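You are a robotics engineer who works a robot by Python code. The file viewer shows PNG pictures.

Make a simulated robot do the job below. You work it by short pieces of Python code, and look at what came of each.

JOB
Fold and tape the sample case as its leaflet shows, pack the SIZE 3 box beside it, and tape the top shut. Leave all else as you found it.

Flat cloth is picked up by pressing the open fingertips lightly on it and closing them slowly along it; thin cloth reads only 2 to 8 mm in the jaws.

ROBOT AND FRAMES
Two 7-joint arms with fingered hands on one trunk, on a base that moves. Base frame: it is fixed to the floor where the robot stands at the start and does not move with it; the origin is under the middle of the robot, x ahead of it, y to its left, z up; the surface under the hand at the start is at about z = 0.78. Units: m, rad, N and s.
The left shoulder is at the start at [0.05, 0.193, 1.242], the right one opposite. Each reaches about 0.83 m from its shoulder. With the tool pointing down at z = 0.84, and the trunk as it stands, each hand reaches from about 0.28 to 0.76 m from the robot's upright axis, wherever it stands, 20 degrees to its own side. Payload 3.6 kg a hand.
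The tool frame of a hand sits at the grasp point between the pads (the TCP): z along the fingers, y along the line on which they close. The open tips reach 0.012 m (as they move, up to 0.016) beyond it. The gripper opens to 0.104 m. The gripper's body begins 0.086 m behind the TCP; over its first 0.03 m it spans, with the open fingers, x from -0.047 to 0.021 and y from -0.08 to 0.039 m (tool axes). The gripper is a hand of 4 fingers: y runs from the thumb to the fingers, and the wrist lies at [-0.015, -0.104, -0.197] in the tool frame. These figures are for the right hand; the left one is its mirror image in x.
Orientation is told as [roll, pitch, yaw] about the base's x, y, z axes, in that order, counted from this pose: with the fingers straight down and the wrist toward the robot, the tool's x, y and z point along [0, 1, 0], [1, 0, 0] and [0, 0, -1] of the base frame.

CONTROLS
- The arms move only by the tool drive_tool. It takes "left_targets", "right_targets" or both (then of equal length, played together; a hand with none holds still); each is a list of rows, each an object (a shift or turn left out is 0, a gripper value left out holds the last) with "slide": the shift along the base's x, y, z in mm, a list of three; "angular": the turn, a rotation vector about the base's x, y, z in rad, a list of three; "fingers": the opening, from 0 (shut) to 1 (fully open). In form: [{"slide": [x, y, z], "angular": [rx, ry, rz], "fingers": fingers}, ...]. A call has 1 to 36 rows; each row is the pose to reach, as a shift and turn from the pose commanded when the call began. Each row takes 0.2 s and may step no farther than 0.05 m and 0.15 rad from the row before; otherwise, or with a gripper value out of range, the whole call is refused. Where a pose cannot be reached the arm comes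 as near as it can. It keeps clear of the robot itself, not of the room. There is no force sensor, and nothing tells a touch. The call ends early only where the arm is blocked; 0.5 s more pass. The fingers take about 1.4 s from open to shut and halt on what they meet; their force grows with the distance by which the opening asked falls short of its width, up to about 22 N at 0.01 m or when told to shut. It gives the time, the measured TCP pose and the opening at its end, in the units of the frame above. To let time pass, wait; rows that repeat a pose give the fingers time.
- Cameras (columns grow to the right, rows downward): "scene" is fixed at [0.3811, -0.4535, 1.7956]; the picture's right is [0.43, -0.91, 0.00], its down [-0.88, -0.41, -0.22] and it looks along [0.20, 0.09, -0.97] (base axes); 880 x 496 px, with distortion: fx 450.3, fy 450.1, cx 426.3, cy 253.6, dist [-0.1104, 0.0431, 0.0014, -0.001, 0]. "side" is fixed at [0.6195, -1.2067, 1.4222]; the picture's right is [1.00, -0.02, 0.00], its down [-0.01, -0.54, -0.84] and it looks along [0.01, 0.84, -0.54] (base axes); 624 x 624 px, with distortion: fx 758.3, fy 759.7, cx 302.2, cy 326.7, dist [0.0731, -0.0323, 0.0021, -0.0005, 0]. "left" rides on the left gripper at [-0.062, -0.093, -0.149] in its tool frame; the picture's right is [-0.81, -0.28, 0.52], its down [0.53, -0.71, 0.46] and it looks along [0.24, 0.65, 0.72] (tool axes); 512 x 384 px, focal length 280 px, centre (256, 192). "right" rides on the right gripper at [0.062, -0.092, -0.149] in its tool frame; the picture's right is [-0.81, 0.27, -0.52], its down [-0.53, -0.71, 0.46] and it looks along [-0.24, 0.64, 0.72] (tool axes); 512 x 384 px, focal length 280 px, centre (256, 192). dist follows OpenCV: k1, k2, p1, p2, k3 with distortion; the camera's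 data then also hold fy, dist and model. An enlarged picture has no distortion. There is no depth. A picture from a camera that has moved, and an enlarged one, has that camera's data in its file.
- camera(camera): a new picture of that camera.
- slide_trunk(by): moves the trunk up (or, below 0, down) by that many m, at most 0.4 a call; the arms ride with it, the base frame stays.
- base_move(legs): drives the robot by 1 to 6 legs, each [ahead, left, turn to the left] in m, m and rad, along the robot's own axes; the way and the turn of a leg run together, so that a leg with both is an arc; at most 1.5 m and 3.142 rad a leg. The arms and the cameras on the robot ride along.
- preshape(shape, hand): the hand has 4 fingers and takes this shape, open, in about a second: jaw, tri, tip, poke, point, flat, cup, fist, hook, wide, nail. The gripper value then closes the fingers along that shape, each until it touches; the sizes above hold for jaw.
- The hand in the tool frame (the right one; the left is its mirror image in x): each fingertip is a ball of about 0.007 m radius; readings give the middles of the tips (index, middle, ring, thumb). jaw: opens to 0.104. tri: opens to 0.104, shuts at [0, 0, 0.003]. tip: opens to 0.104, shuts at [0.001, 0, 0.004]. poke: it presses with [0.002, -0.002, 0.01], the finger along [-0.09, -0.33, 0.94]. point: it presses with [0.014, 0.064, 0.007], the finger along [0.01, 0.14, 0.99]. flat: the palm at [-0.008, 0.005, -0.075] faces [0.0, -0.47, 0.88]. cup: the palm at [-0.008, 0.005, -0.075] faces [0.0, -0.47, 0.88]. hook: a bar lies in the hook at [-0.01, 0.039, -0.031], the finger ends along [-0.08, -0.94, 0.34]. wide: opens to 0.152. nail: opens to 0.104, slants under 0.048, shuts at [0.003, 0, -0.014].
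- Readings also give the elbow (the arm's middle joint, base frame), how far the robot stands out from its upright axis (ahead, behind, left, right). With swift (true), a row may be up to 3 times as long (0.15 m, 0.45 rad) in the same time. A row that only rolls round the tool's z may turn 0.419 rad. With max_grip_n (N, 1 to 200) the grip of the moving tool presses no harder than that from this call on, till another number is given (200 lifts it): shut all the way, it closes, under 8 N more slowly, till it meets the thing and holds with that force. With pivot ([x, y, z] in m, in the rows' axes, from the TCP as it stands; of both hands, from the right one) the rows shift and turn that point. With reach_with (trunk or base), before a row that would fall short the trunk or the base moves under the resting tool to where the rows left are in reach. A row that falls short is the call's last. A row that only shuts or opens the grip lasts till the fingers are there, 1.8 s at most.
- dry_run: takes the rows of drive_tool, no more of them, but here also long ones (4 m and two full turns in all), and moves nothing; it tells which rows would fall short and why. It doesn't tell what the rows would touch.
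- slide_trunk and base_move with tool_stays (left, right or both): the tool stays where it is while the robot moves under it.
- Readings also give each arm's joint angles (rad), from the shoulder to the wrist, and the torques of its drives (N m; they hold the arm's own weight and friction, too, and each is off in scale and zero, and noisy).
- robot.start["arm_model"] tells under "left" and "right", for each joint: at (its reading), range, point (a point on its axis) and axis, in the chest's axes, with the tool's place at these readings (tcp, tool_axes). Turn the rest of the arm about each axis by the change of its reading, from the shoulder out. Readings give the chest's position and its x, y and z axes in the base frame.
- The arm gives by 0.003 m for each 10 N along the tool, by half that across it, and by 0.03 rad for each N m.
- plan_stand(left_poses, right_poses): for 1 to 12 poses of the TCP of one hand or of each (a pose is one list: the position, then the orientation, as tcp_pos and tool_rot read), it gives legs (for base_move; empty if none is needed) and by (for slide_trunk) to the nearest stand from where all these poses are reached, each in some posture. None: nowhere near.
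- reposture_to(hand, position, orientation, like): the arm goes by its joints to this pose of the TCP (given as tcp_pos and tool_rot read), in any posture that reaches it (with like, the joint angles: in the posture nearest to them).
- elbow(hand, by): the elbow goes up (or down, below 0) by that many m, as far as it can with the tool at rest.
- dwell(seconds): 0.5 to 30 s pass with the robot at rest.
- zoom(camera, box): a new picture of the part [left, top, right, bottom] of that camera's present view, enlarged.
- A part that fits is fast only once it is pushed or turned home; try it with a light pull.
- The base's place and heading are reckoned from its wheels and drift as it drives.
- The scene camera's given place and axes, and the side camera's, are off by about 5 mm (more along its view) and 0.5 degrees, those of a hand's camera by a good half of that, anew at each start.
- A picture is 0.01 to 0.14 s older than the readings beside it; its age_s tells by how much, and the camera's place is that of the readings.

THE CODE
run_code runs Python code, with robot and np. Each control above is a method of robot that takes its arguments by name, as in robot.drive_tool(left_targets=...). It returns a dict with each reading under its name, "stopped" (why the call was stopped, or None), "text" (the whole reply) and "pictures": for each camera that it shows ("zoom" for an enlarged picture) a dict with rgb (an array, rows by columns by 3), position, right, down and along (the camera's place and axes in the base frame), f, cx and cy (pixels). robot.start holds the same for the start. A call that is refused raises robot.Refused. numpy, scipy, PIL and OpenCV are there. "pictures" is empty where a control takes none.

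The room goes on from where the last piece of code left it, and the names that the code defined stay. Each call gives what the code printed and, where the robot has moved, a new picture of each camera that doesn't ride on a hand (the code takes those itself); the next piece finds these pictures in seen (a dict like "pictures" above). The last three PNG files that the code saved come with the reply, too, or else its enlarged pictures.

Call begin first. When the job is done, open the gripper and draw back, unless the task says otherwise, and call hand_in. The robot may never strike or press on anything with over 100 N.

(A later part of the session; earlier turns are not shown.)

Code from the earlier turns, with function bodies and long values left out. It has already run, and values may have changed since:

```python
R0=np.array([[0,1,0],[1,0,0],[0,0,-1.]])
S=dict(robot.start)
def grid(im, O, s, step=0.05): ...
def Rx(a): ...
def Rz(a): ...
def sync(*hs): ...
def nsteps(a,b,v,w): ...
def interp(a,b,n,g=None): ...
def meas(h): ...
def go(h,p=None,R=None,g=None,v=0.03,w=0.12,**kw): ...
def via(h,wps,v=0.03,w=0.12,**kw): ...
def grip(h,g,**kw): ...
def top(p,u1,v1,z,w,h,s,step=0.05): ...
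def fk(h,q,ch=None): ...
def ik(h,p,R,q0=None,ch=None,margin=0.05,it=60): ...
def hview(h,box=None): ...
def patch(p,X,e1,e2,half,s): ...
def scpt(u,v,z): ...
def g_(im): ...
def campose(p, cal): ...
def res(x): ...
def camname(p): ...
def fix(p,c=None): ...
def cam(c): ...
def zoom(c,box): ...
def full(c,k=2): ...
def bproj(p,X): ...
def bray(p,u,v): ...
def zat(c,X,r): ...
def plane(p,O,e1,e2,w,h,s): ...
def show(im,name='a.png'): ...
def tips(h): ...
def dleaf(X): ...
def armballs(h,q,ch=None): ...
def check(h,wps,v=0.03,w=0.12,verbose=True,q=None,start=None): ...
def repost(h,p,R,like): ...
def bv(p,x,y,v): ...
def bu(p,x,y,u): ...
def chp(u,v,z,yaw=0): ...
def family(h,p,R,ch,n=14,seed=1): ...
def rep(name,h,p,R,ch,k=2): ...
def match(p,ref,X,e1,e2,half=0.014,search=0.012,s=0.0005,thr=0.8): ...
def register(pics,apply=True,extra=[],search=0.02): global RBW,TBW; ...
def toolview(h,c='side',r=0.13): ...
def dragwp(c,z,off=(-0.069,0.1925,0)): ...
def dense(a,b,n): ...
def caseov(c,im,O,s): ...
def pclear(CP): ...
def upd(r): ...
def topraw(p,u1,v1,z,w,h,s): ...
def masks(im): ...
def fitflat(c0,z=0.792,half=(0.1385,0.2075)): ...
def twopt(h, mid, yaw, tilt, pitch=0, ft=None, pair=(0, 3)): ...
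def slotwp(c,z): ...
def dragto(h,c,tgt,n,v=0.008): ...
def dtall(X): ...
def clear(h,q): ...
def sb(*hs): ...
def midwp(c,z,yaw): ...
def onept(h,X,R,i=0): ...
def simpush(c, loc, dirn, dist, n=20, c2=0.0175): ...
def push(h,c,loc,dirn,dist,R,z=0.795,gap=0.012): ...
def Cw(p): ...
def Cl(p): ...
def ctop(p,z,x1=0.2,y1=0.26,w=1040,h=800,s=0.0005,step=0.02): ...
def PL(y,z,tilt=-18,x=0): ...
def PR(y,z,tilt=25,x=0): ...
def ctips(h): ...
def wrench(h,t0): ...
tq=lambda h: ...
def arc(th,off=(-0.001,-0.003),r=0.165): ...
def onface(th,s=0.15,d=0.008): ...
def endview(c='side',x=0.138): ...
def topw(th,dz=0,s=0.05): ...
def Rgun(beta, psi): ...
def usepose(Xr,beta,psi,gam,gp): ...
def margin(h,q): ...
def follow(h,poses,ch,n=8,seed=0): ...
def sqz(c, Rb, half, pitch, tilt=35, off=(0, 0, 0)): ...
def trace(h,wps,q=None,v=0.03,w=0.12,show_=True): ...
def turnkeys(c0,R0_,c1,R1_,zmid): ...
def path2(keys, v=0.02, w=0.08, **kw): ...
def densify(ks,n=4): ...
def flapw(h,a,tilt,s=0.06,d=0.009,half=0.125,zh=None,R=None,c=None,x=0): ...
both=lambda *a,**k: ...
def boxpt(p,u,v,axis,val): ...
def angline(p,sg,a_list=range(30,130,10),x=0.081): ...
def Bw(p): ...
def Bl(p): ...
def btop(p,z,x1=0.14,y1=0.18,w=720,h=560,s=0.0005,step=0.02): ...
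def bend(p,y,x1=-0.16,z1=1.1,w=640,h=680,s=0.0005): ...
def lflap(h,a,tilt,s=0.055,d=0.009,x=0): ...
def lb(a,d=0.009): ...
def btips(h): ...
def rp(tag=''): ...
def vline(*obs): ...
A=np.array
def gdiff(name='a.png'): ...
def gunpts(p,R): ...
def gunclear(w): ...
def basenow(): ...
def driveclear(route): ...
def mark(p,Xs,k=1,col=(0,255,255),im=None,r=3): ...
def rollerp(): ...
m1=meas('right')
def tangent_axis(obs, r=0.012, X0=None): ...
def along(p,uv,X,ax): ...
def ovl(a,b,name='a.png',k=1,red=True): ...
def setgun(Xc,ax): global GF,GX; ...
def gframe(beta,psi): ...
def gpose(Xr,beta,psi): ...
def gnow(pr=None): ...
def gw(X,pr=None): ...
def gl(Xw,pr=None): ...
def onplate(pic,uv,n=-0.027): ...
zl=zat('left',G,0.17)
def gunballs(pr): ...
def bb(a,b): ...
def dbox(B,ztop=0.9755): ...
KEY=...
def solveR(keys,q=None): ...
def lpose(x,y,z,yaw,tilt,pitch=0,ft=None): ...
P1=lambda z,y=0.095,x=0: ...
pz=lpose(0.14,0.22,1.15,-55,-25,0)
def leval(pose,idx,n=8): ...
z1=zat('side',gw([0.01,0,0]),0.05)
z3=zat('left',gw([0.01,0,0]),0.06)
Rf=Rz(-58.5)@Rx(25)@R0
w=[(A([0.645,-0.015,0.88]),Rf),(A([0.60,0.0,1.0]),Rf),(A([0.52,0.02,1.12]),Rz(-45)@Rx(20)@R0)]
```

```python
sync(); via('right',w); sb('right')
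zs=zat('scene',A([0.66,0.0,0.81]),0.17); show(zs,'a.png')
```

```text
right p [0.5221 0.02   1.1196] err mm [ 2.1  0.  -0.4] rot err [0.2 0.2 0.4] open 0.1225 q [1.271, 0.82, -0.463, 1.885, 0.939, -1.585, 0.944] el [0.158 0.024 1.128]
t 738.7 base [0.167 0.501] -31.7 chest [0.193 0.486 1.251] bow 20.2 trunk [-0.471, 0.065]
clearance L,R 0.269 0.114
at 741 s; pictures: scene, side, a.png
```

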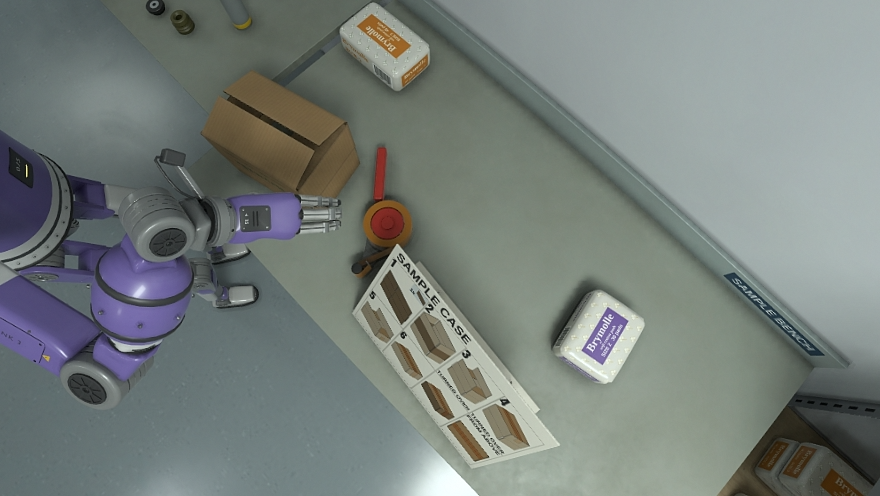

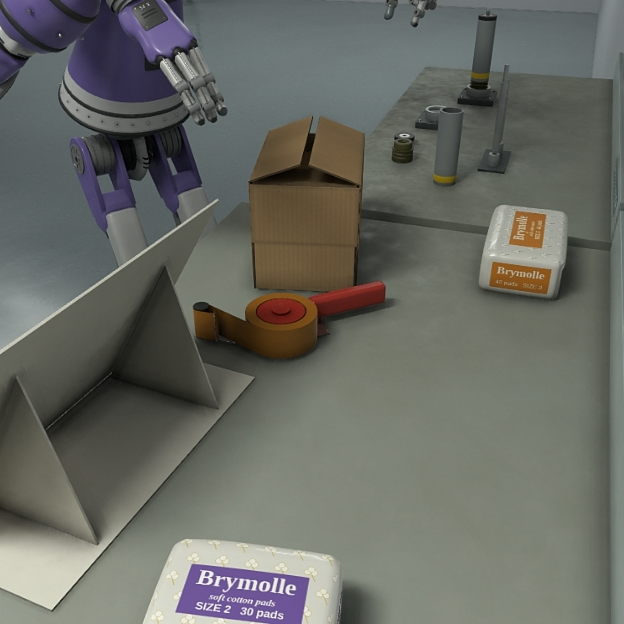

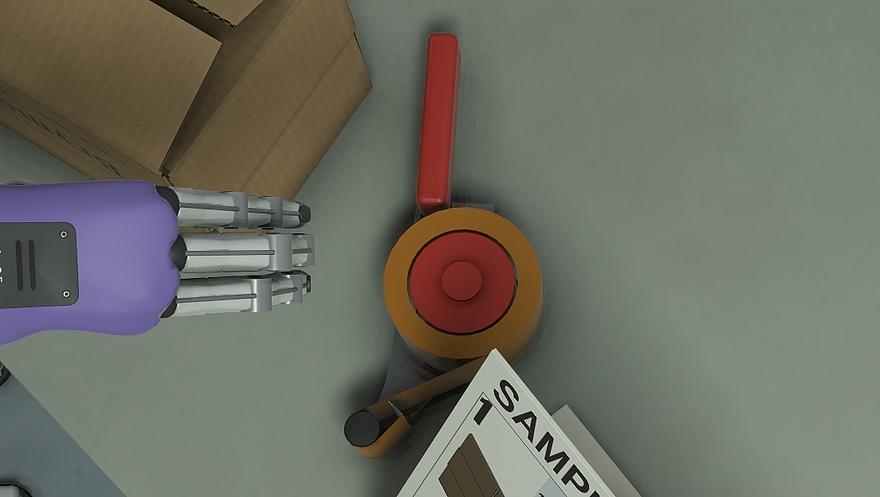

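```python
show(top(zs,0.85,0.16,0.8365,640,760,0.0005,0.02),'a.png')
pp,RR=A([0.6352,0.0695,1.1235]),m1[1]
im=plane(zl,pp+RR@[0,-0.12,-0.16],RR@[0,1,0],RR@[0,0,1],800,760,0.0003); show(grid(im,(0.16,0.12),0.0003,0.02),'b.png')
print((RR.T@(zl['b']['position']-pp)).round(3))
```

```text
[ 0.502 -0.407  0.025]
at 741 s; pictures: a.png, b.png
```

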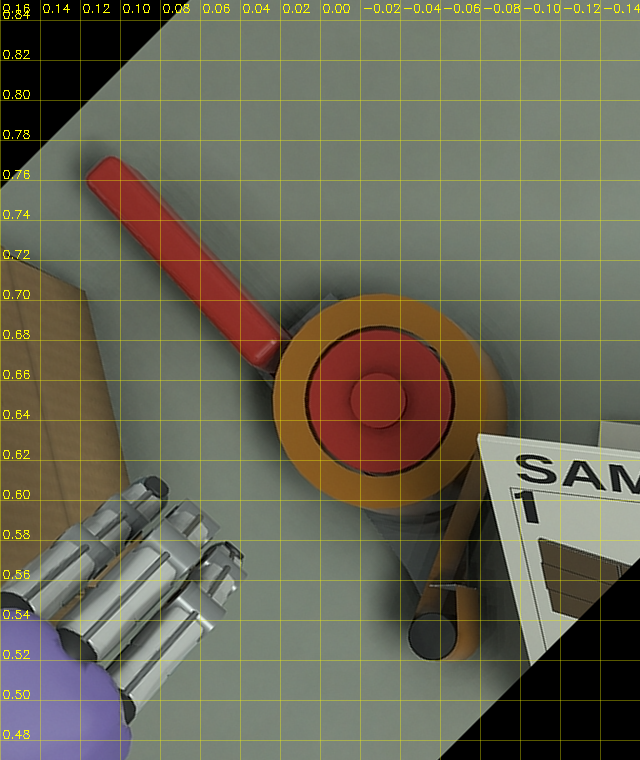

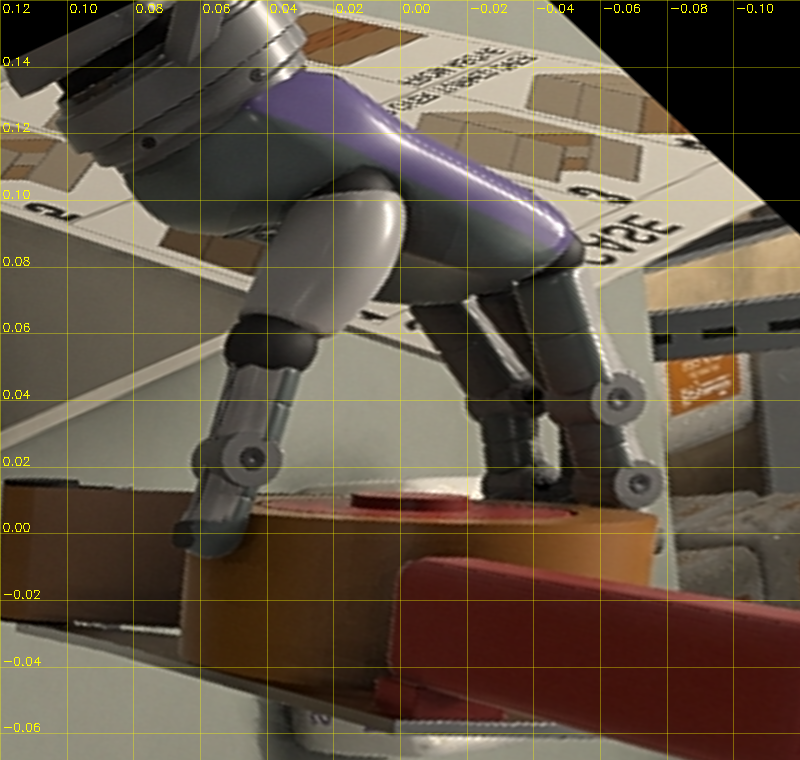

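```python
def mkgrasp(al,de,depth):
    y0=A([np.cos(np.radians(al)),np.sin(np.radians(al)),0]); z0=A([0,0,-1.]); x=np.cross(y0,z0); d=np.radians(de)
    Rt=np.stack([x,y0*np.cos(d)-z0*np.sin(d),z0*np.cos(d)+y0*np.sin(d)],1); pt=A([0.121,0,0.024-depth])+0.005*x
    return -Rt.T@pt,Rt.T
GX0,GF0=GX.copy(),GF.copy()
HP=A([[0,-0.06,0,0.009],[0.003,-0.052,-0.022,0.011],[0.006,-0.043,-0.055,0.014],[0.008,-0.03,-0.08,0.018],[-0.03,-0.05,-0.117,0.017],[0.0,-0.05,-0.117,0.017],[-0.015,-0.062,-0.145,0.04],[-0.032,0.0,-0.092,0.015],[-0.028,0.056,0,0.009],[-0.032,0.06,-0.04,0.011],[0.062,-0.092,-0.149,0.025]])
def handballs(pr): return np.c_[pr[0]+HP[:,:3]@pr[1].T,HP[:,3]]
def solveR(keys,q0,start=None):
    q=A(q0); a=start; out=[]
    for y,z,b in keys:
        wp=gpose(Bw([0,y,z]),b,103); e_=0; st_=0
        if a is None: q,e_=ik('right',*wp,q,margin=0.03)
        else:
            for p,R,_ in interp(a,wp,max(3,nsteps(a,wp,0.01,0.05))):
                q1,e=ik('right',p,R,q,margin=0.03); e_=max(e,e_); st_=max(st_,np.abs(q1-q).max()); q=q1
        a=wp; out.append((q,wp,e_,st_))
    return out
for al,de in ((-5,4),(-25,4)):
    GX,GF=mkgrasp(al,de,0.017); print('alpha',al)
    SR=solveR(KEY,[0.5,0.3,-0.3,1.8,0.5,0.3,0])
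    for k,(q,wp,e,s_) in zip(KEY,SR): print(k,q.round(2),round(e,3),round(s_,2),'leaf',clear('right',q),'arm',dbox(armballs('right',q)[:10]),'hand',dbox(handballs(wp)),'el',Bl(armballs('right',q)[4,:3]).round(2))
```

```text
alpha -5
(-0.16, 0.925, 118) [ 0.87  0.45 -0.67  1.13  0.65  0.77  0.72] 0.0 0 leaf 0.096 arm (0.062, 9) hand (0.037, 10) el [-0.44 -0.02  1.01]
(-0.139, 0.925, 118) [ 0.82  0.45 -0.64  1.22  0.67  0.74  0.66] 0.0 0.03 leaf 0.116 arm (0.057, 9) hand (0.025, 0) el [-0.45 -0.01  1.  ]
(-0.139, 0.975, 112) [ 0.81  0.49 -0.59  1.4   0.67  0.63  0.56] 0.0 0.03 leaf 0.137 arm (0.057, 9) hand (0.041, 6) el [-0.46 -0.02  1.  ]
(-0.1265, 0.988, 100) [ 0.81  0.52 -0.62  1.49  0.57  0.66  0.47] 0.0 0.02 leaf 0.173 arm (0.057, 9) hand (0.045, 6) el [-0.47 -0.02  1.  ]
(-0.06, 0.988, 85) [ 0.71  0.5  -0.66  1.69  0.43  0.63  0.24] 0.0 0.02 leaf 0.239 arm (0.057, 9) hand (0.044, 10) el [-0.48 -0.    0.99]
(0.0, 0.988, 80) [ 0.62  0.44 -0.7   1.83  0.36  0.56  0.09] 0.0 0.02 leaf 0.297 arm (0.057, 9) hand (0.041, 10) el [-0.48  0.02  0.97]
(0.06, 0.988, 75) [ 0.54  0.37 -0.76  1.93  0.27  0.5  -0.05] 0.0 0.02 leaf 0.35 arm (0.057, 9) hand (0.04, 10) el [-0.48  0.05  0.96]
(0.1265, 0.988, 72) [ 0.46  0.28 -0.85  1.99  0.18  0.43 -0.18] 0.0 0.02 leaf 0.346 arm (0.057, 9) hand (0.045, 6) el [-0.48  0.09  0.94]
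(0.139, 0.975, 72) [ 0.43  0.26 -0.87  1.95  0.16  0.47 -0.2 ] 0.0 0.01 leaf 0.334 arm (0.057, 9) hand (0.039, 6) el [-0.48  0.1   0.94]
(0.139, 0.915, 72) [ 0.42  0.26 -0.9   1.76  0.14  0.67 -0.2 ] 0.0 0.04 leaf 0.321 arm (0.057, 9) hand (0.018, 4) el [-0.48  0.11  0.94]
(0.142, 0.915, 88) [ 0.37  0.21 -0.83  1.76  0.28  0.68 -0.11] 0.0 0.02 leaf 0.332 arm (0.058, 9) hand (0.015, 4) el [-0.49  0.13  0.94]
(0.16, 0.905, 105) [ 0.29  0.14 -0.78  1.73  0.42  0.7  -0.02] 0.0 0.02 leaf 0.332 arm (0.061, 9) hand (0.014, 3) el [-0.48  0.16  0.93]
alpha -25
(-0.16, 0.925, 118) [ 0.73  0.39 -0.47  1.36  0.86  0.44  0.66] 0.0 0 leaf 0.089 arm (0.056, 9) hand (0.031, 6) el [-0.45  0.01  0.98]
(-0.139, 0.925, 118) [ 0.68  0.35 -0.43  1.43  0.86  0.42  0.6 ] 0.0 0.03 leaf 0.108 arm (0.056, 9) hand (0.022, 0) el [-0.45  0.02  0.97]
(-0.139, 0.975, 112) [ 0.67  0.34 -0.36  1.59  0.86  0.3   0.48] 0.0 0.03 leaf 0.136 arm (0.059, 9) hand (0.042, 6) el [-0.45  0.03  0.97]
(-0.1265, 0.988, 100) [ 0.66  0.38 -0.43  1.65  0.76  0.38  0.42] 0.0 0.02 leaf 0.177 arm (0.06, 9) hand (0.049, 6) el [-0.46  0.02  0.97]
(-0.06, 0.988, 85) [ 0.56  0.35 -0.53  1.8   0.59  0.45  0.24] 0.0 0.02 leaf 0.273 arm (0.058, 9) hand (0.046, 6) el [-0.48  0.05  0.96]
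(0.0, 0.988, 80) [ 0.47  0.28 -0.59  1.9   0.5   0.44  0.1 ] 0.0 0.02 leaf 0.336 arm (0.058, 9) hand (0.044, 6) el [-0.48  0.08  0.94]
(0.06, 0.988, 75) [ 0.39  0.21 -0.68  1.96  0.4   0.44 -0.03] 0.0 0.02 leaf 0.38 arm (0.057, 9) hand (0.042, 6) el [-0.48  0.12  0.94]
(0.1265, 0.988, 72) [ 0.3   0.12 -0.79  1.98  0.3   0.44 -0.16] 0.0 0.02 leaf 0.335 arm (0.065, 9) hand (0.049, 6) el [-0.48  0.16  0.93]
(0.139, 0.975, 72) [ 0.28  0.11 -0.82  1.94  0.28  0.49 -0.17] 0.0 0.02 leaf 0.324 arm (0.069, 9) hand (0.047, 6) el [-0.48  0.17  0.93]
(0.139, 0.915, 72) [ 0.3   0.14 -0.85  1.74  0.27  0.7  -0.13] 0.0 0.04 leaf 0.311 arm (0.069, 9) hand (0.029, 4) el [-0.48  0.16  0.93]
(0.142, 0.915, 88) [ 0.24  0.08 -0.78  1.78  0.41  0.65 -0.04] 0.0 0.02 leaf 0.322 arm (0.07, 9) hand (0.021, 4) el [-0.49  0.18  0.93]
(0.16, 0.905, 105) [ 0.16  0.   -0.72  1.79  0.56  0.61  0.03] 0.0 0.02 leaf 0.325 arm (0.077, 9) hand (0.011, 7) el [-0.49  0.22  0.93]
at 741 s; pictures: none, as the robot has not moved
```

```python
GX,GF=mkgrasp(-10,5,0.018)
def lying(Xr,a,dz=0):
    R=Rz(a)@GF.T; return A([Xr[0],Xr[1],0.8125+dz])-R@GX,R
XG=A([0.650,-0.0293])-0.121*A([np.cos(np.radians(12.75)),np.sin(np.radians(12.75))])
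print(lying(XG,12.75))
r=upd(robot.slide_trunk(by=-0.055)); upd(robot.dwell(seconds=0.5)); sync(); sb('left','right')
pa=lying(XG,12.75,0.19); w=[(pa[0]+[0,0.03,0],pa[1]),lying(XG,12.75,0.06),lying(XG,12.75,0)]
trace('right',w); check('right',w)
```

```text
(array([ 0.6498, -0.0243,  0.8185]), array([[-0.048 ,  0.995 ,  0.0871],
       [ 0.9988,  0.0478,  0.0042],
       [ 0.    ,  0.0872, -0.9962]]))
left p [0.6949 0.494  1.0982] err mm [0. 0. 0.] rot err [0. 0. 0.] open 0.0621 q [1.059, 1.353, -0.18, 2.044, 1.679, -1.258, 0.546] el [0.541 0.856 1.14 ]
right p [0.5209 0.0199 1.066 ] err mm [0. 0. 0.] rot err [0. 0. 0.] open 0.1225 q [1.306, 0.764, -0.323, 1.958, 0.899, -1.695, 0.918] el [0.179 0.026 1.052]
t 744.7 base [0.167 0.501] -31.7 chest [0.209 0.476 1.194] bow 26.7 trunk [-0.416, 0.12]
clearance L,R 0.227 0.089
   r [ 1.56  0.51 -0.6   1.29  1.03 -1.34 -0.19] err 0.0 step 0.16 clear 0.094
   r [ 1.4   0.47 -0.61  1.06  1.05 -1.07 -0.42] err 0.0 step 0.07 clear 0.036
   r [ 1.35  0.42 -0.61  0.92  1.07 -0.95 -0.54] err 0.0 step 0.08 clear 0.032
right worst (0.37, 'j6 row 0') fails [] leaf 0.032 q_end [ 1.35  0.42 -0.61  0.92  1.07 -0.95 -0.54] elbow [0.27 0.08 1.02]
at 745 s; pictures: scene, side
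```

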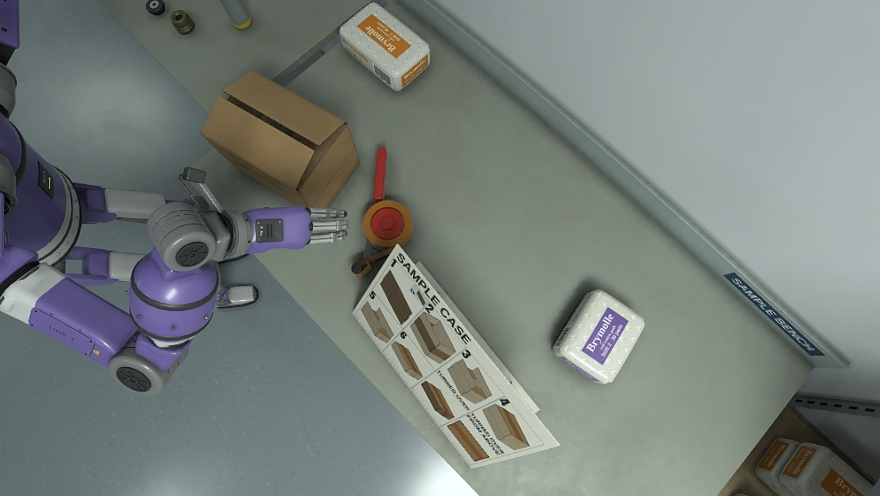

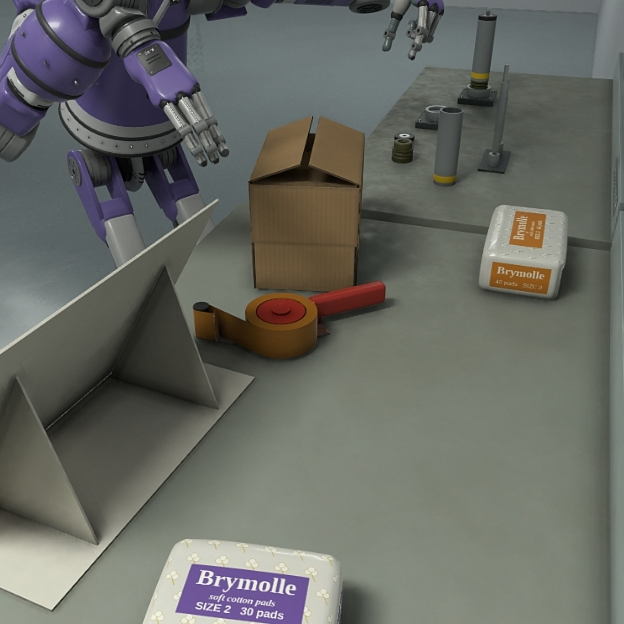

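```python
via('right',[(w[0][0],w[0][1],0.92),w[1]],v=0.025); upd(robot.dwell(seconds=0.5)); sb('right'); print(tips('right'))
pr_=full('right'); ring=[A([0.650+0.0535*np.cos(a),-0.0293+0.0535*np.sin(a),0.8365]) for a in np.linspace(0,6.28,24)]
show(mark(pr_,ring+[np.r_[XG,0.8385]]),'a.png'); show(top(pr_,0.85,0.16,0.8365,640,760,0.0005,0.02),'b.png')
```

```text
right p [ 0.648  -0.0244  0.8777] err mm [-1.7 -0.1 -0.8] rot err [ 0.2 -0.4 -0.3] open 0.1408 q [1.386, 0.469, -0.581, 1.065, 1.037, -1.075, -0.429] el [0.261 0.067 1.032]
t 750.9 base [0.167 0.501] -31.7 chest [0.209 0.476 1.194] bow 26.7 trunk [-0.416, 0.12]
clearance L,R 0.227 0.036
[[ 0.7225 -0.0153  0.8943]
 [ 0.7248 -0.0322  0.8933]
 [ 0.7262 -0.0489  0.8968]
 [ 0.5693 -0.0271  0.879 ]]
at 751 s; pictures: scene, side, a.png, b.png
```

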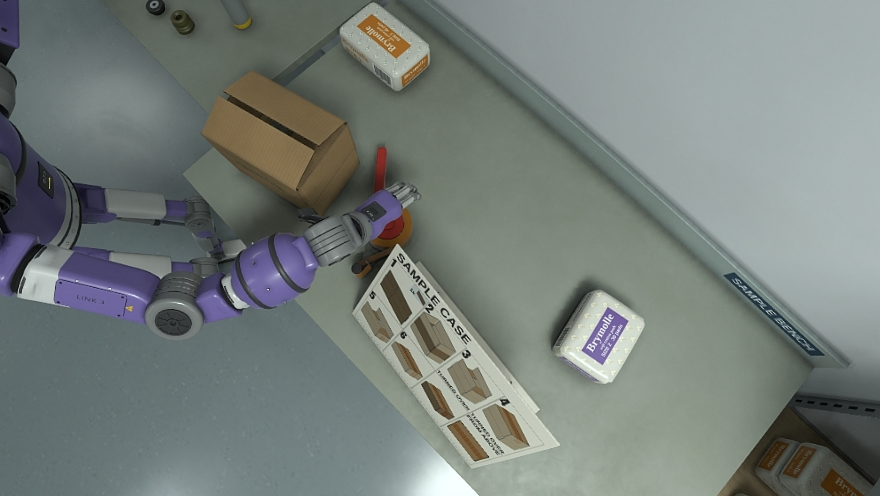

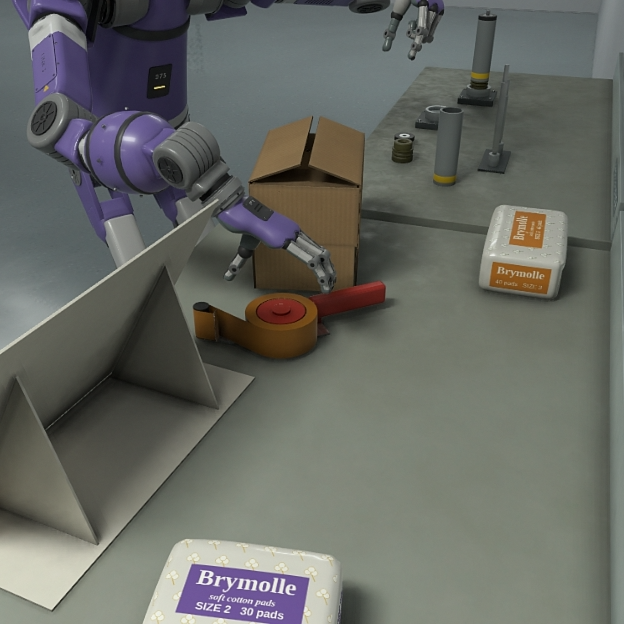

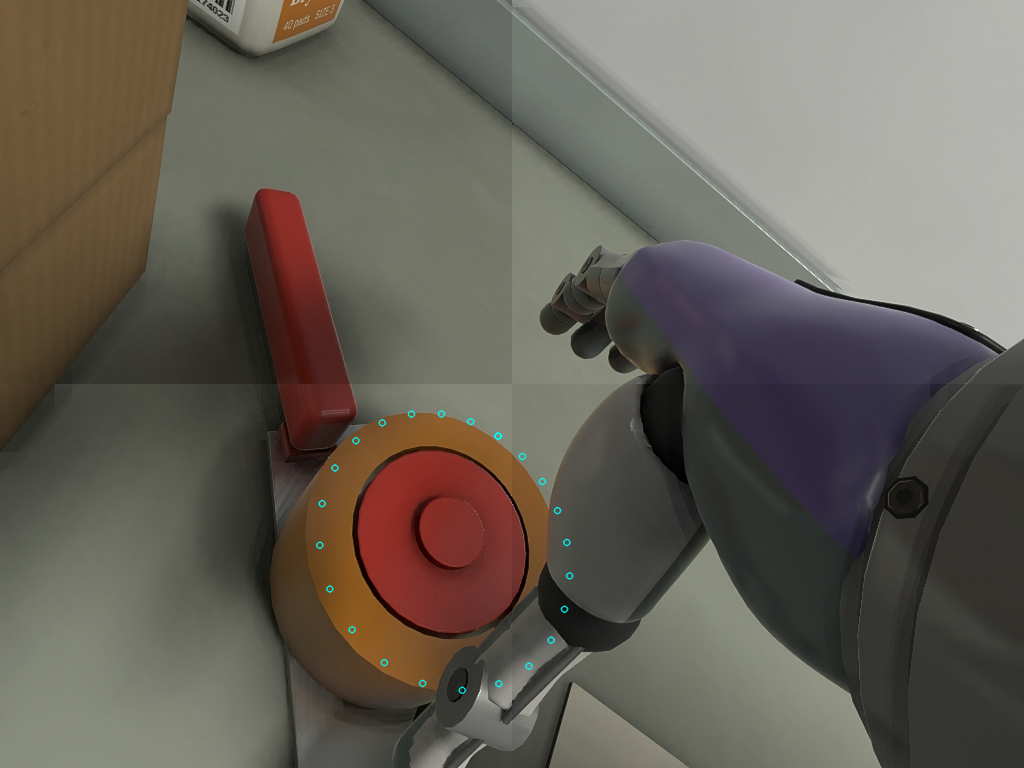

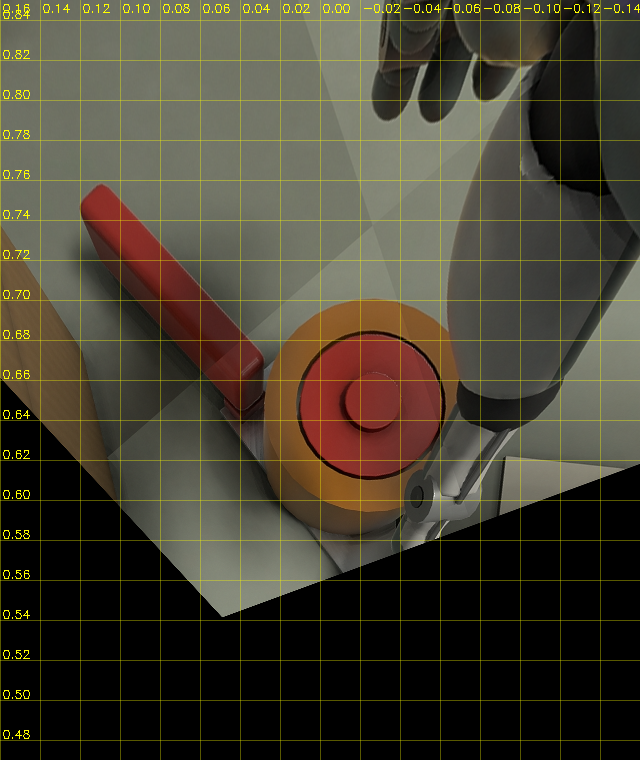

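```python
XG=A([0.6478,-0.026])-0.121*A([np.cos(np.radians(12.75)),np.sin(np.radians(12.75))])
go('right',*lying(XG,12.75,0.015),v=0.02); go('right',*lying(XG,12.75,0.0),v=0.006); sb('right'); tR=tq('right')
grip('right',0.78); grip('right',0.3); upd(robot.dwell(seconds=1)); sb('right'); print(tips('right')); print(S['right_fingertips'], wrench('right',tR))
gref=full('right'); show(gref,'a.png'); show(zat('side',meas('right')[0]+[0,0,0.02],0.1),'b.png')
```

```text
right p [ 0.6472 -0.0204  0.817 ] err mm [-0.4  0.6 -1.5] rot err [ 0.3 -0.4 -0.3] open 0.1408 q [1.319, 0.422, -0.579, 0.953, 1.044, -0.955, -0.531] el [0.264 0.083 1.012]
t 752.8 base [0.167 0.501] -31.7 chest [0.209 0.476 1.194] bow 26.7 trunk [-0.416, 0.12]
clearance L,R 0.227 0.034
right p [ 0.6471 -0.0216  0.8189] err mm [-0.5 -0.6  0.4] rot err [ 0.3 -0.5 -0.3] open 0.1062 q [1.319, 0.424, -0.578, 0.956, 1.044, -0.956, -0.527] el [0.266 0.079 1.015]
t 756.6 base [0.167 0.501] -31.7 chest [0.209 0.476 1.195] bow 26.7 trunk [-0.416, 0.12]
clearance L,R 0.227 0.034
[[ 0.7107 -0.0128  0.8239]
 [ 0.7058 -0.0296  0.8212]
 [ 0.7041 -0.0465  0.8239]
 [ 0.5852 -0.024   0.8131]]
[[0.0062, 0.0641, 0.0012], [-0.0104, 0.0583, 0.0033], [-0.0272, 0.0561, 0.0003], [0.0002, -0.0622, -0.0002]] [1.8 0.3 2.3]
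at 757 s; pictures: scene, side, a.png, b.png
```

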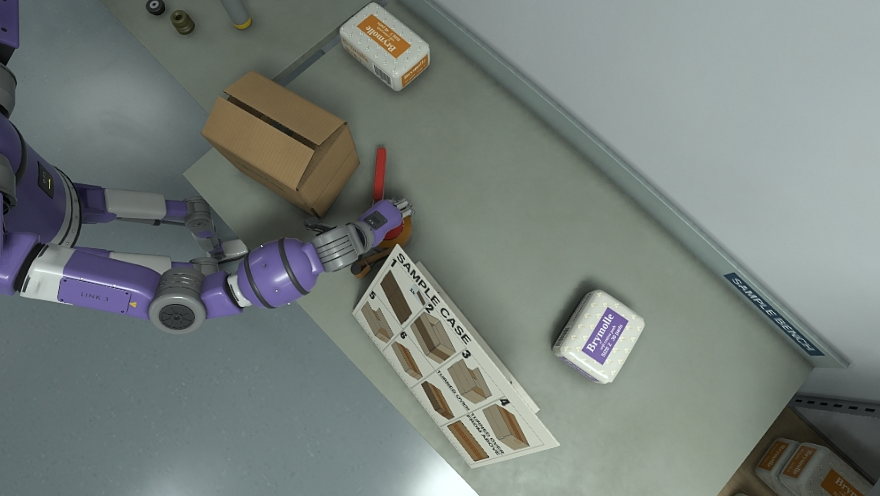

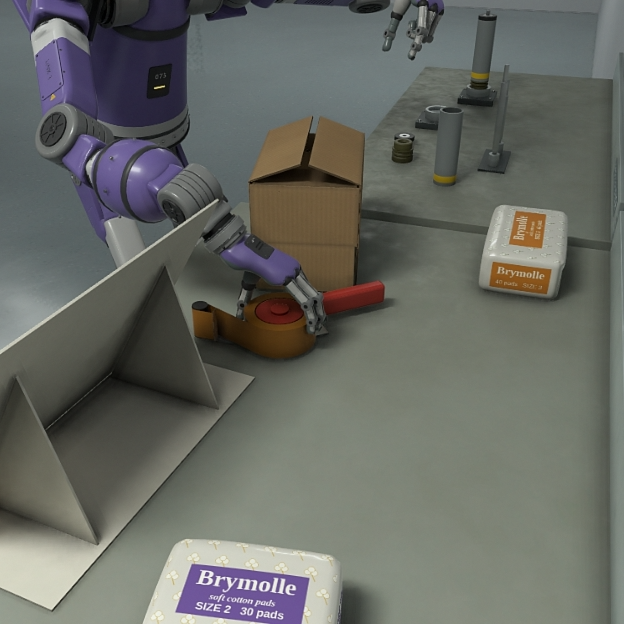

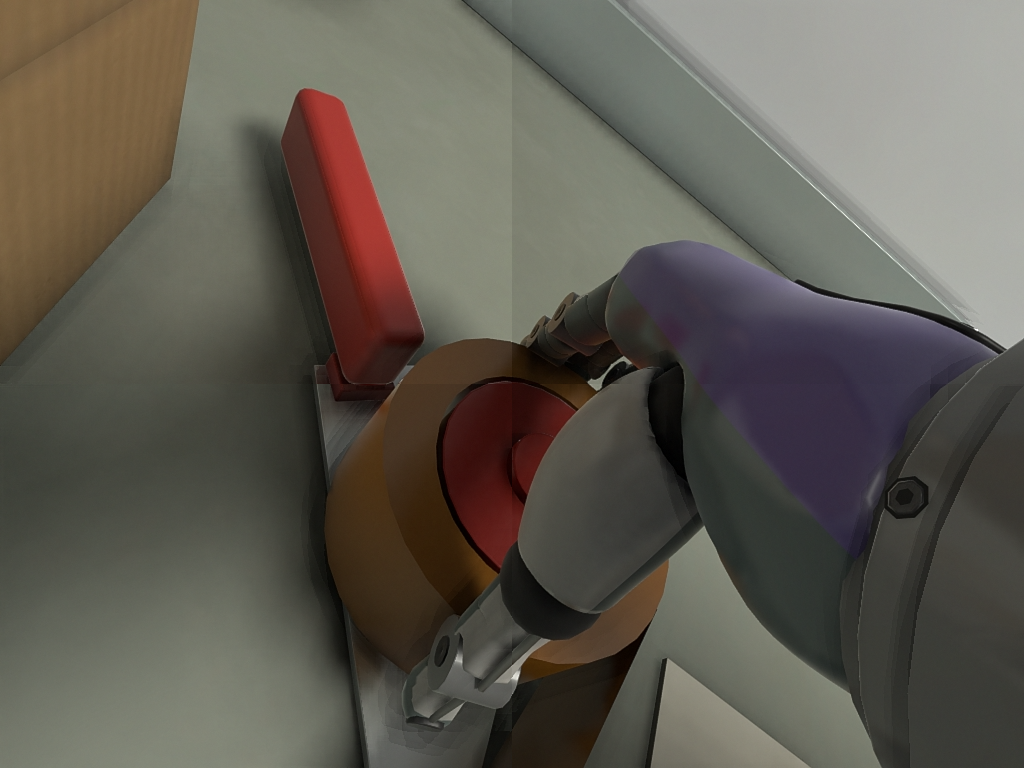

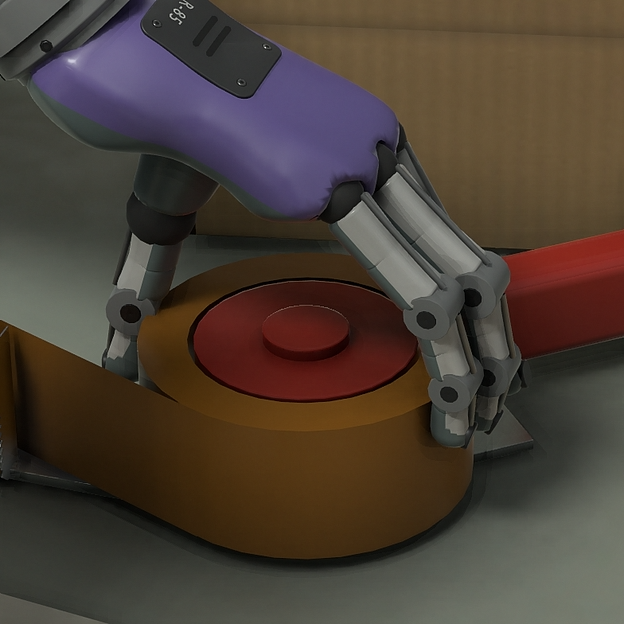

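```python
go('right',*lying(XG,12.75,0.025),v=0.008); ga=full('right'); upd(robot.dwell(seconds=6)); gb=full('right'); sb('right'); print(S['right_fingertips'], wrench('right',tR))
ovl(gref,ga,'a.png'); ovl(ga,gb,'b.png'); show(zat('side',meas('right')[0]+[0,0,0.0],0.15),'c.png')
```

```text
right p [ 0.6463 -0.02    0.8421] err mm [-1.3  1.  -1.4] rot err [ 0.4 -0.  -0.2] open 0.0979 q [1.34, 0.443, -0.578, 1.016, 1.03, -1.014, -0.473] el [0.258 0.076 1.018]
t 763.9 base [0.167 0.501] -31.7 chest [0.21  0.476 1.194] bow 26.7 trunk [-0.416, 0.12]
clearance L,R 0.227 0.035
[[0.0061, 0.0614, 0.0009], [-0.0106, 0.0584, 0.0042], [-0.0282, 0.0545, 0.001], [-0.0005, -0.0591, 0.0005]] [ 0.7  0.8 -4. ]
at 764 s; pictures: scene, side, a.png, b.png, c.png
```

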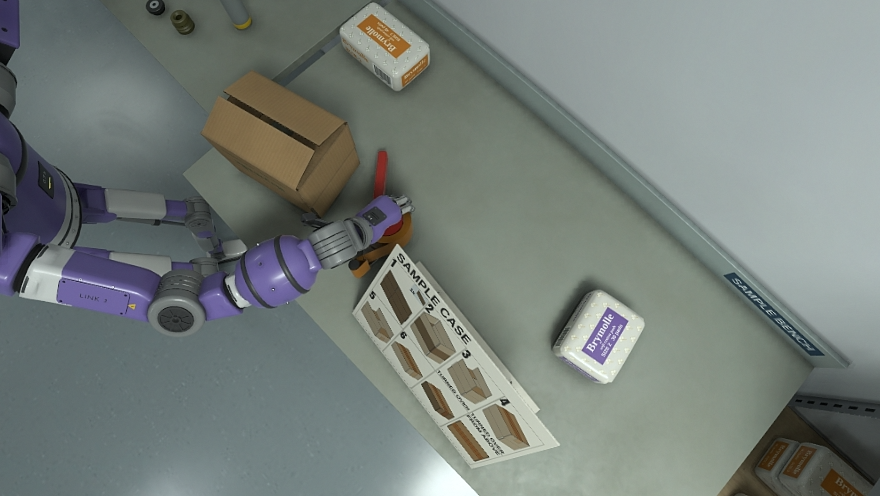

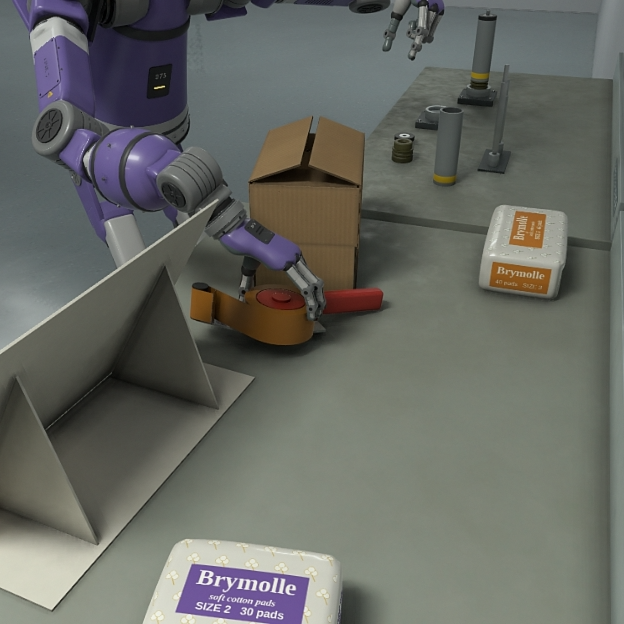

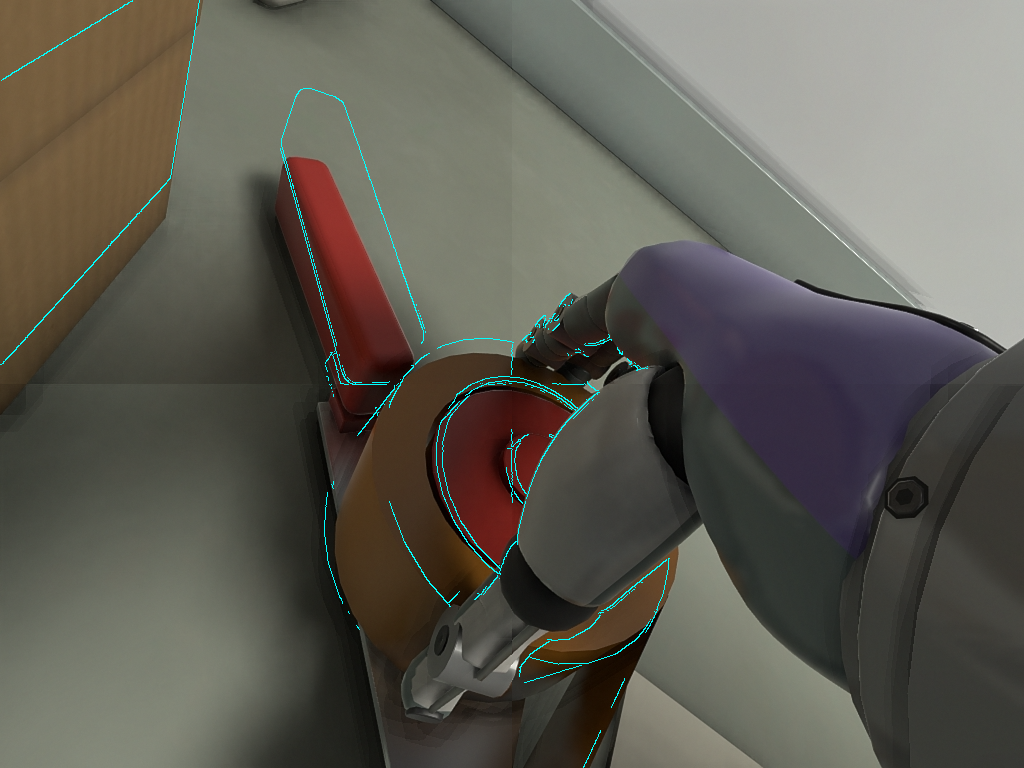

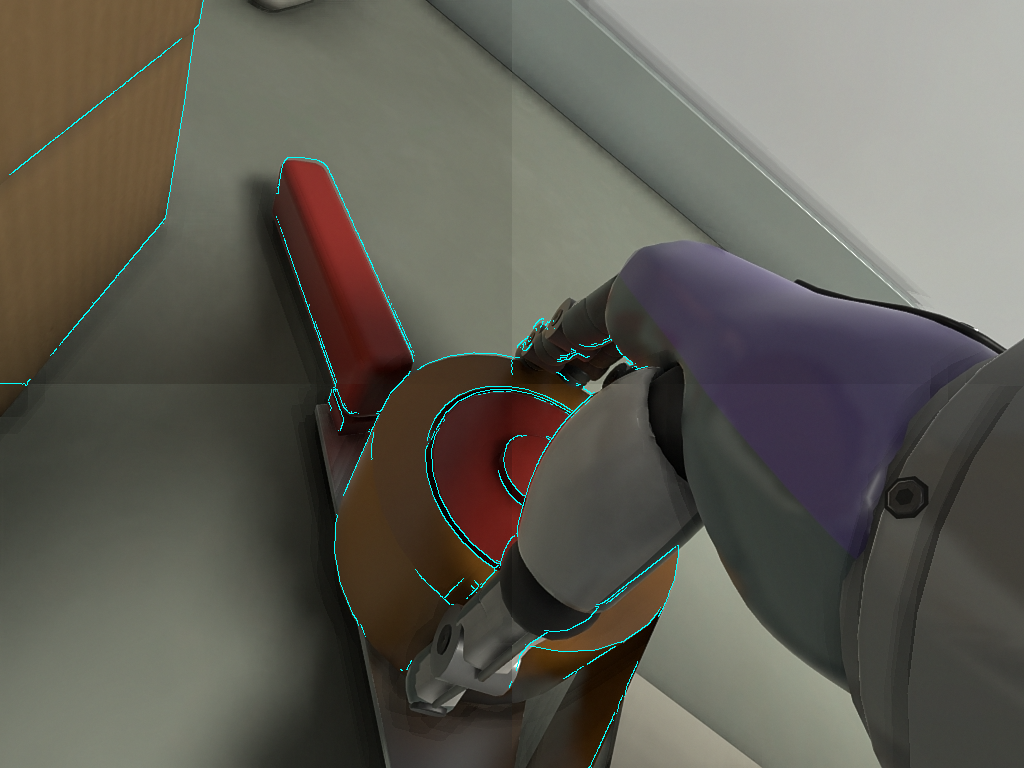

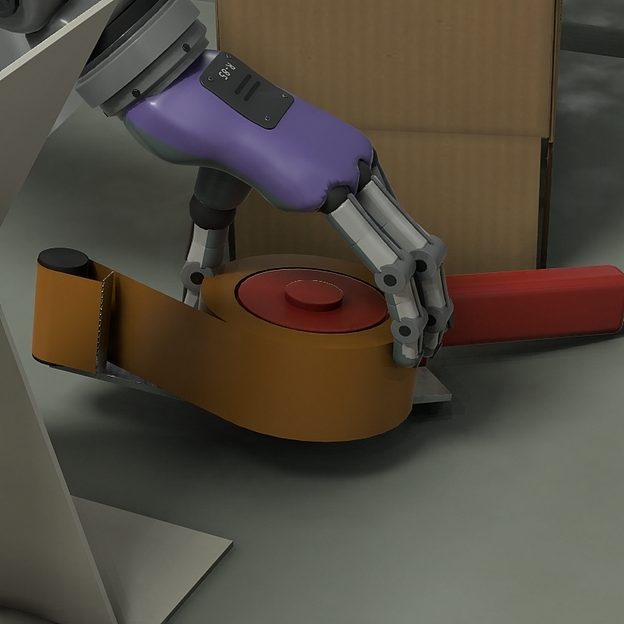

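```python
go('right',*lying(XG,12.75,0.003),v=0.006); grip('right',0.92); go('right',*lying(XG,12.75,0.06),v=0.02)
from scipy import ndimage as ndi
def redmask(im):
    r=im.astype(float); return (r[...,0]>1.9*r[...,1])&(r[...,0]>45)&(r[...,1]<1.35*r[...,2]+6)
def findgun(pic,c0,vis=None):
    s=0.001; n=200
    def view(z): return plane(pic,[c0[0]-0.2,c0[1]-0.2,z],[1,0,0],[0,1,0],2*n,2*n,s)
    im=view(0.8365); m=ndi.binary_opening(ndi.binary_fill_holes(redmask(im)),iterations=2); lab,k=ndi.label(m)
    comps=[np.argwhere(lab==i+1)[:,::-1]*s+[c0[0]-0.2,c0[1]-0.2] for i in range(k)]; comps=[c for c in comps if len(c)>500]
    hub=min(comps,key=lambda c:np.linalg.norm(c.mean(0)-c0)); c=hub.mean(0)
    hd=max([x for x in comps if x is not hub],key=len); d=hd-hd.mean(0); v=np.linalg.svd(d,full_matrices=False)[2][0]; v*=np.sign(v@(hd.mean(0)-c))
    if vis: show(np.where(m[...,None],im//2+[0,100,0],im).astype(np.uint8),vis)
    return c,np.degrees(np.arctan2(v[1],v[0])),len(hub)
pr2=full('right'); print(findgun(pr_,A([0.648,-0.026])),findgun(pr2,A([0.648,-0.026]),'a.png'),findgun(zs,A([0.648,-0.026])))
show(pr2,'b.png')
```

```text
(array([ 0.6473, -0.025 ]), np.float64(39.166163046205035), 3957) (array([ 0.6481, -0.0262]), np.float64(38.18181362492835), 3994) (array([ 0.6496, -0.0298]), np.float64(42.38350179164308), 4032)
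at 768 s; pictures: scene, side, a.png, b.png
```

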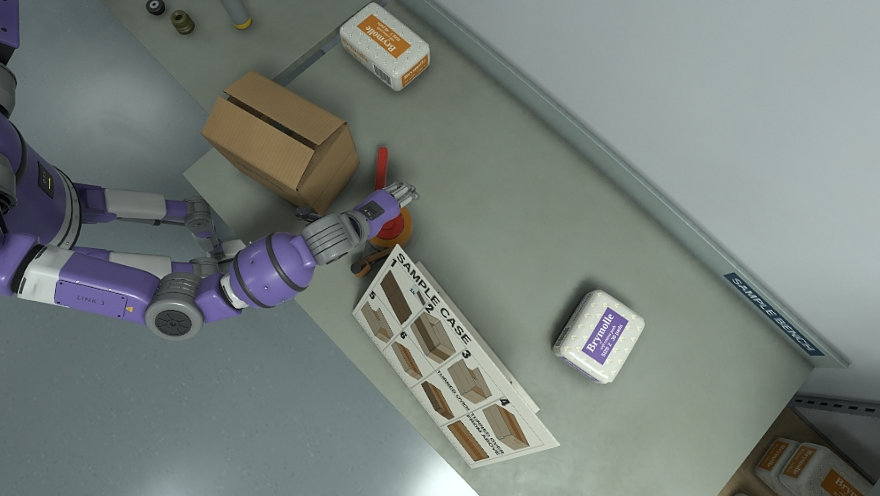

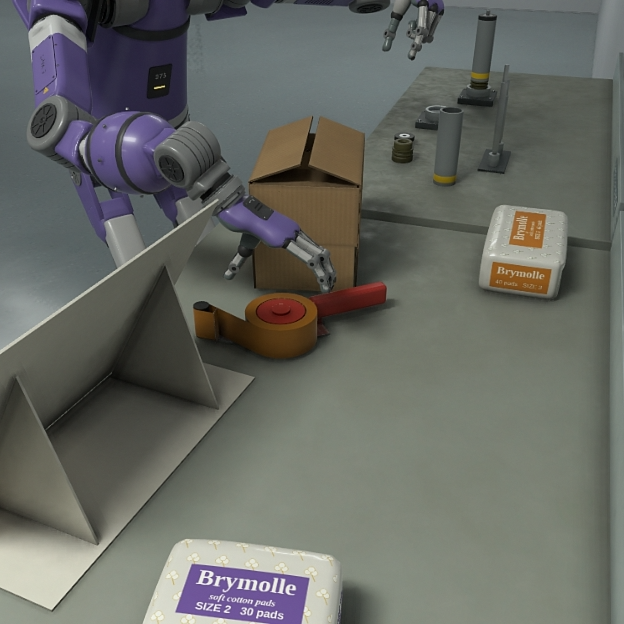

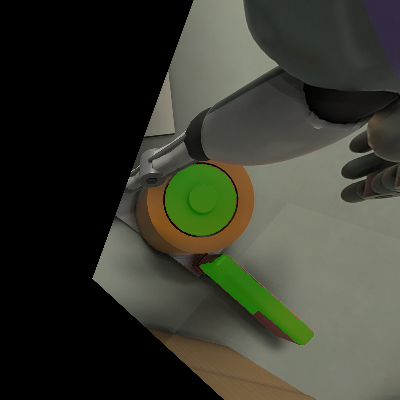

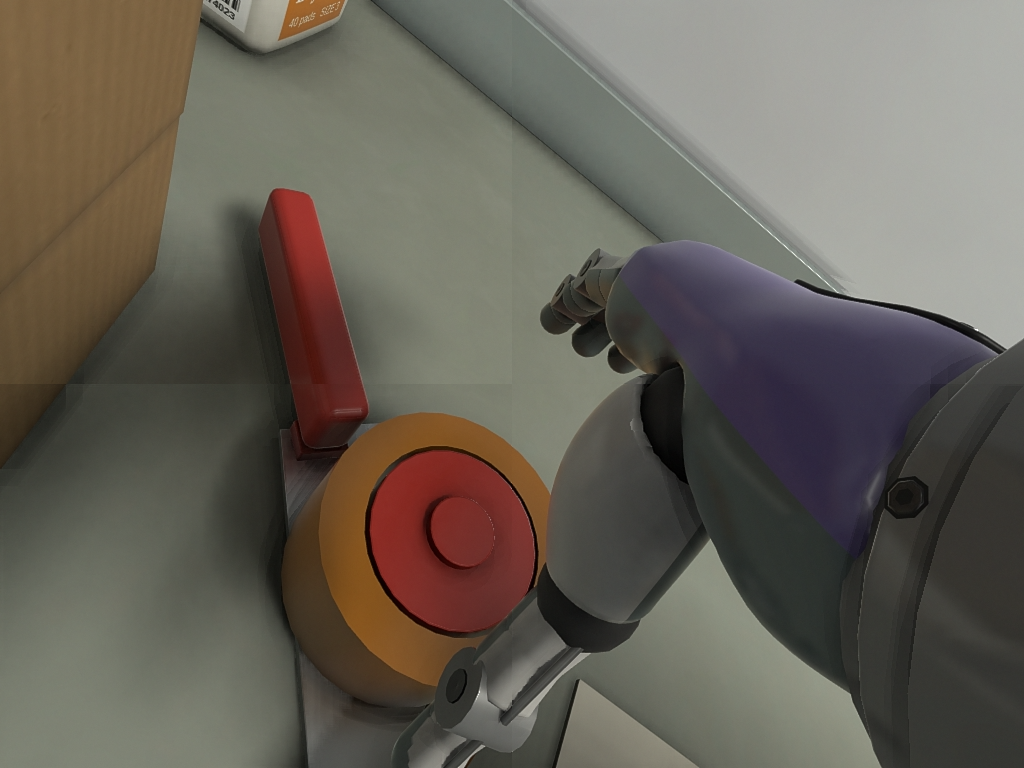

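```python
def butt(pic):
    m=ndi.binary_opening(redmask(pic['rgb']),iterations=2); ys,xs=np.nonzero(m); k=ys<ys.min()+6; return round(xs[k].mean()),int(ys.min())
def trial(al,de,depth,dx=0.0,g=0.0,keep=False,lift=0.025):
    global GX,GF,XG,AG
    c,hd,_=findgun(full('right'),A([0.648,-0.026])); AG=hd-26.4; XG=c-0.121*A([np.cos(np.radians(AG)),np.sin(np.radians(AG))])
    GX0_,GF0_=GX,GF; GX,GF=mkgrasp(al,de,depth); GX=GX-A([dx,0,0])
    via('right',[lying(XG,AG,0.045),lying(XG,AG,0.012)],v=0.02); go('right',*lying(XG,AG,0),v=0.006)
    grip('right',0.78); grip('right',g); upd(robot.dwell(seconds=0.7)); b0=butt(cam('right')); f0=A(S['right_fingertips'])[:,1].round(4); z0=tips('right')[:,2]
    go('right',*lying(XG,AG,lift),v=0.008); upd(robot.dwell(seconds=1.5)); b1=butt(cam('right')); im=zat('side',meas('right')[0]+[0.02,0,0],0.15)['rgb'].astype(np.uint8)
    print((al,de,depth,dx),'gun',c.round(4),round(AG,1),'butt',b0,b1,'tips y',f0,A(S['right_fingertips'])[:,1],'depth',(0.8365-z0).round(3))
    if not keep:
        go('right',*lying(XG,AG,0.003),v=0.006); grip('right',0.92); go('right',*lying(XG,AG,0.04),v=0.02)
        GX,GF=mkgrasp(-10,5,0.018); go('right',*lying(XG,AG,0.06),v=0.02)
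    return im
ims=[trial(-3,15,0.018),trial(-3,0,0.010),trial(-3,15,0.030)]
show(np.hstack(ims),'a.png')
```

```text
(-3, 15, 0.018, 0.0) gun [ 0.6481 -0.0262] 11.7 butt (172, 76) (170, 82) tips y [ 0.06    0.0601  0.0576 -0.0592] [ 0.0589  0.0601  0.0576 -0.0589] depth [ 0.     0.002 -0.     0.032]
(-3, 0, 0.01, 0.0) gun [ 0.6471 -0.0266] 11.3 butt (184, 47) (182, 54) tips y [ 0.0583  0.057   0.0553 -0.06  ] [ 0.0574  0.057   0.0553 -0.06  ] depth [0.013 0.014 0.01  0.011]
(-3, 15, 0.03, 0.0) gun [ 0.6463 -0.0281] 11.5 butt (175, 62) (176, 63) tips y [ 0.0638  0.0599  0.0588 -0.0573] [ 0.064   0.0606  0.0593 -0.0574] depth [0.012 0.015 0.013 0.043]
at 806 s; pictures: scene, side, a.png
```

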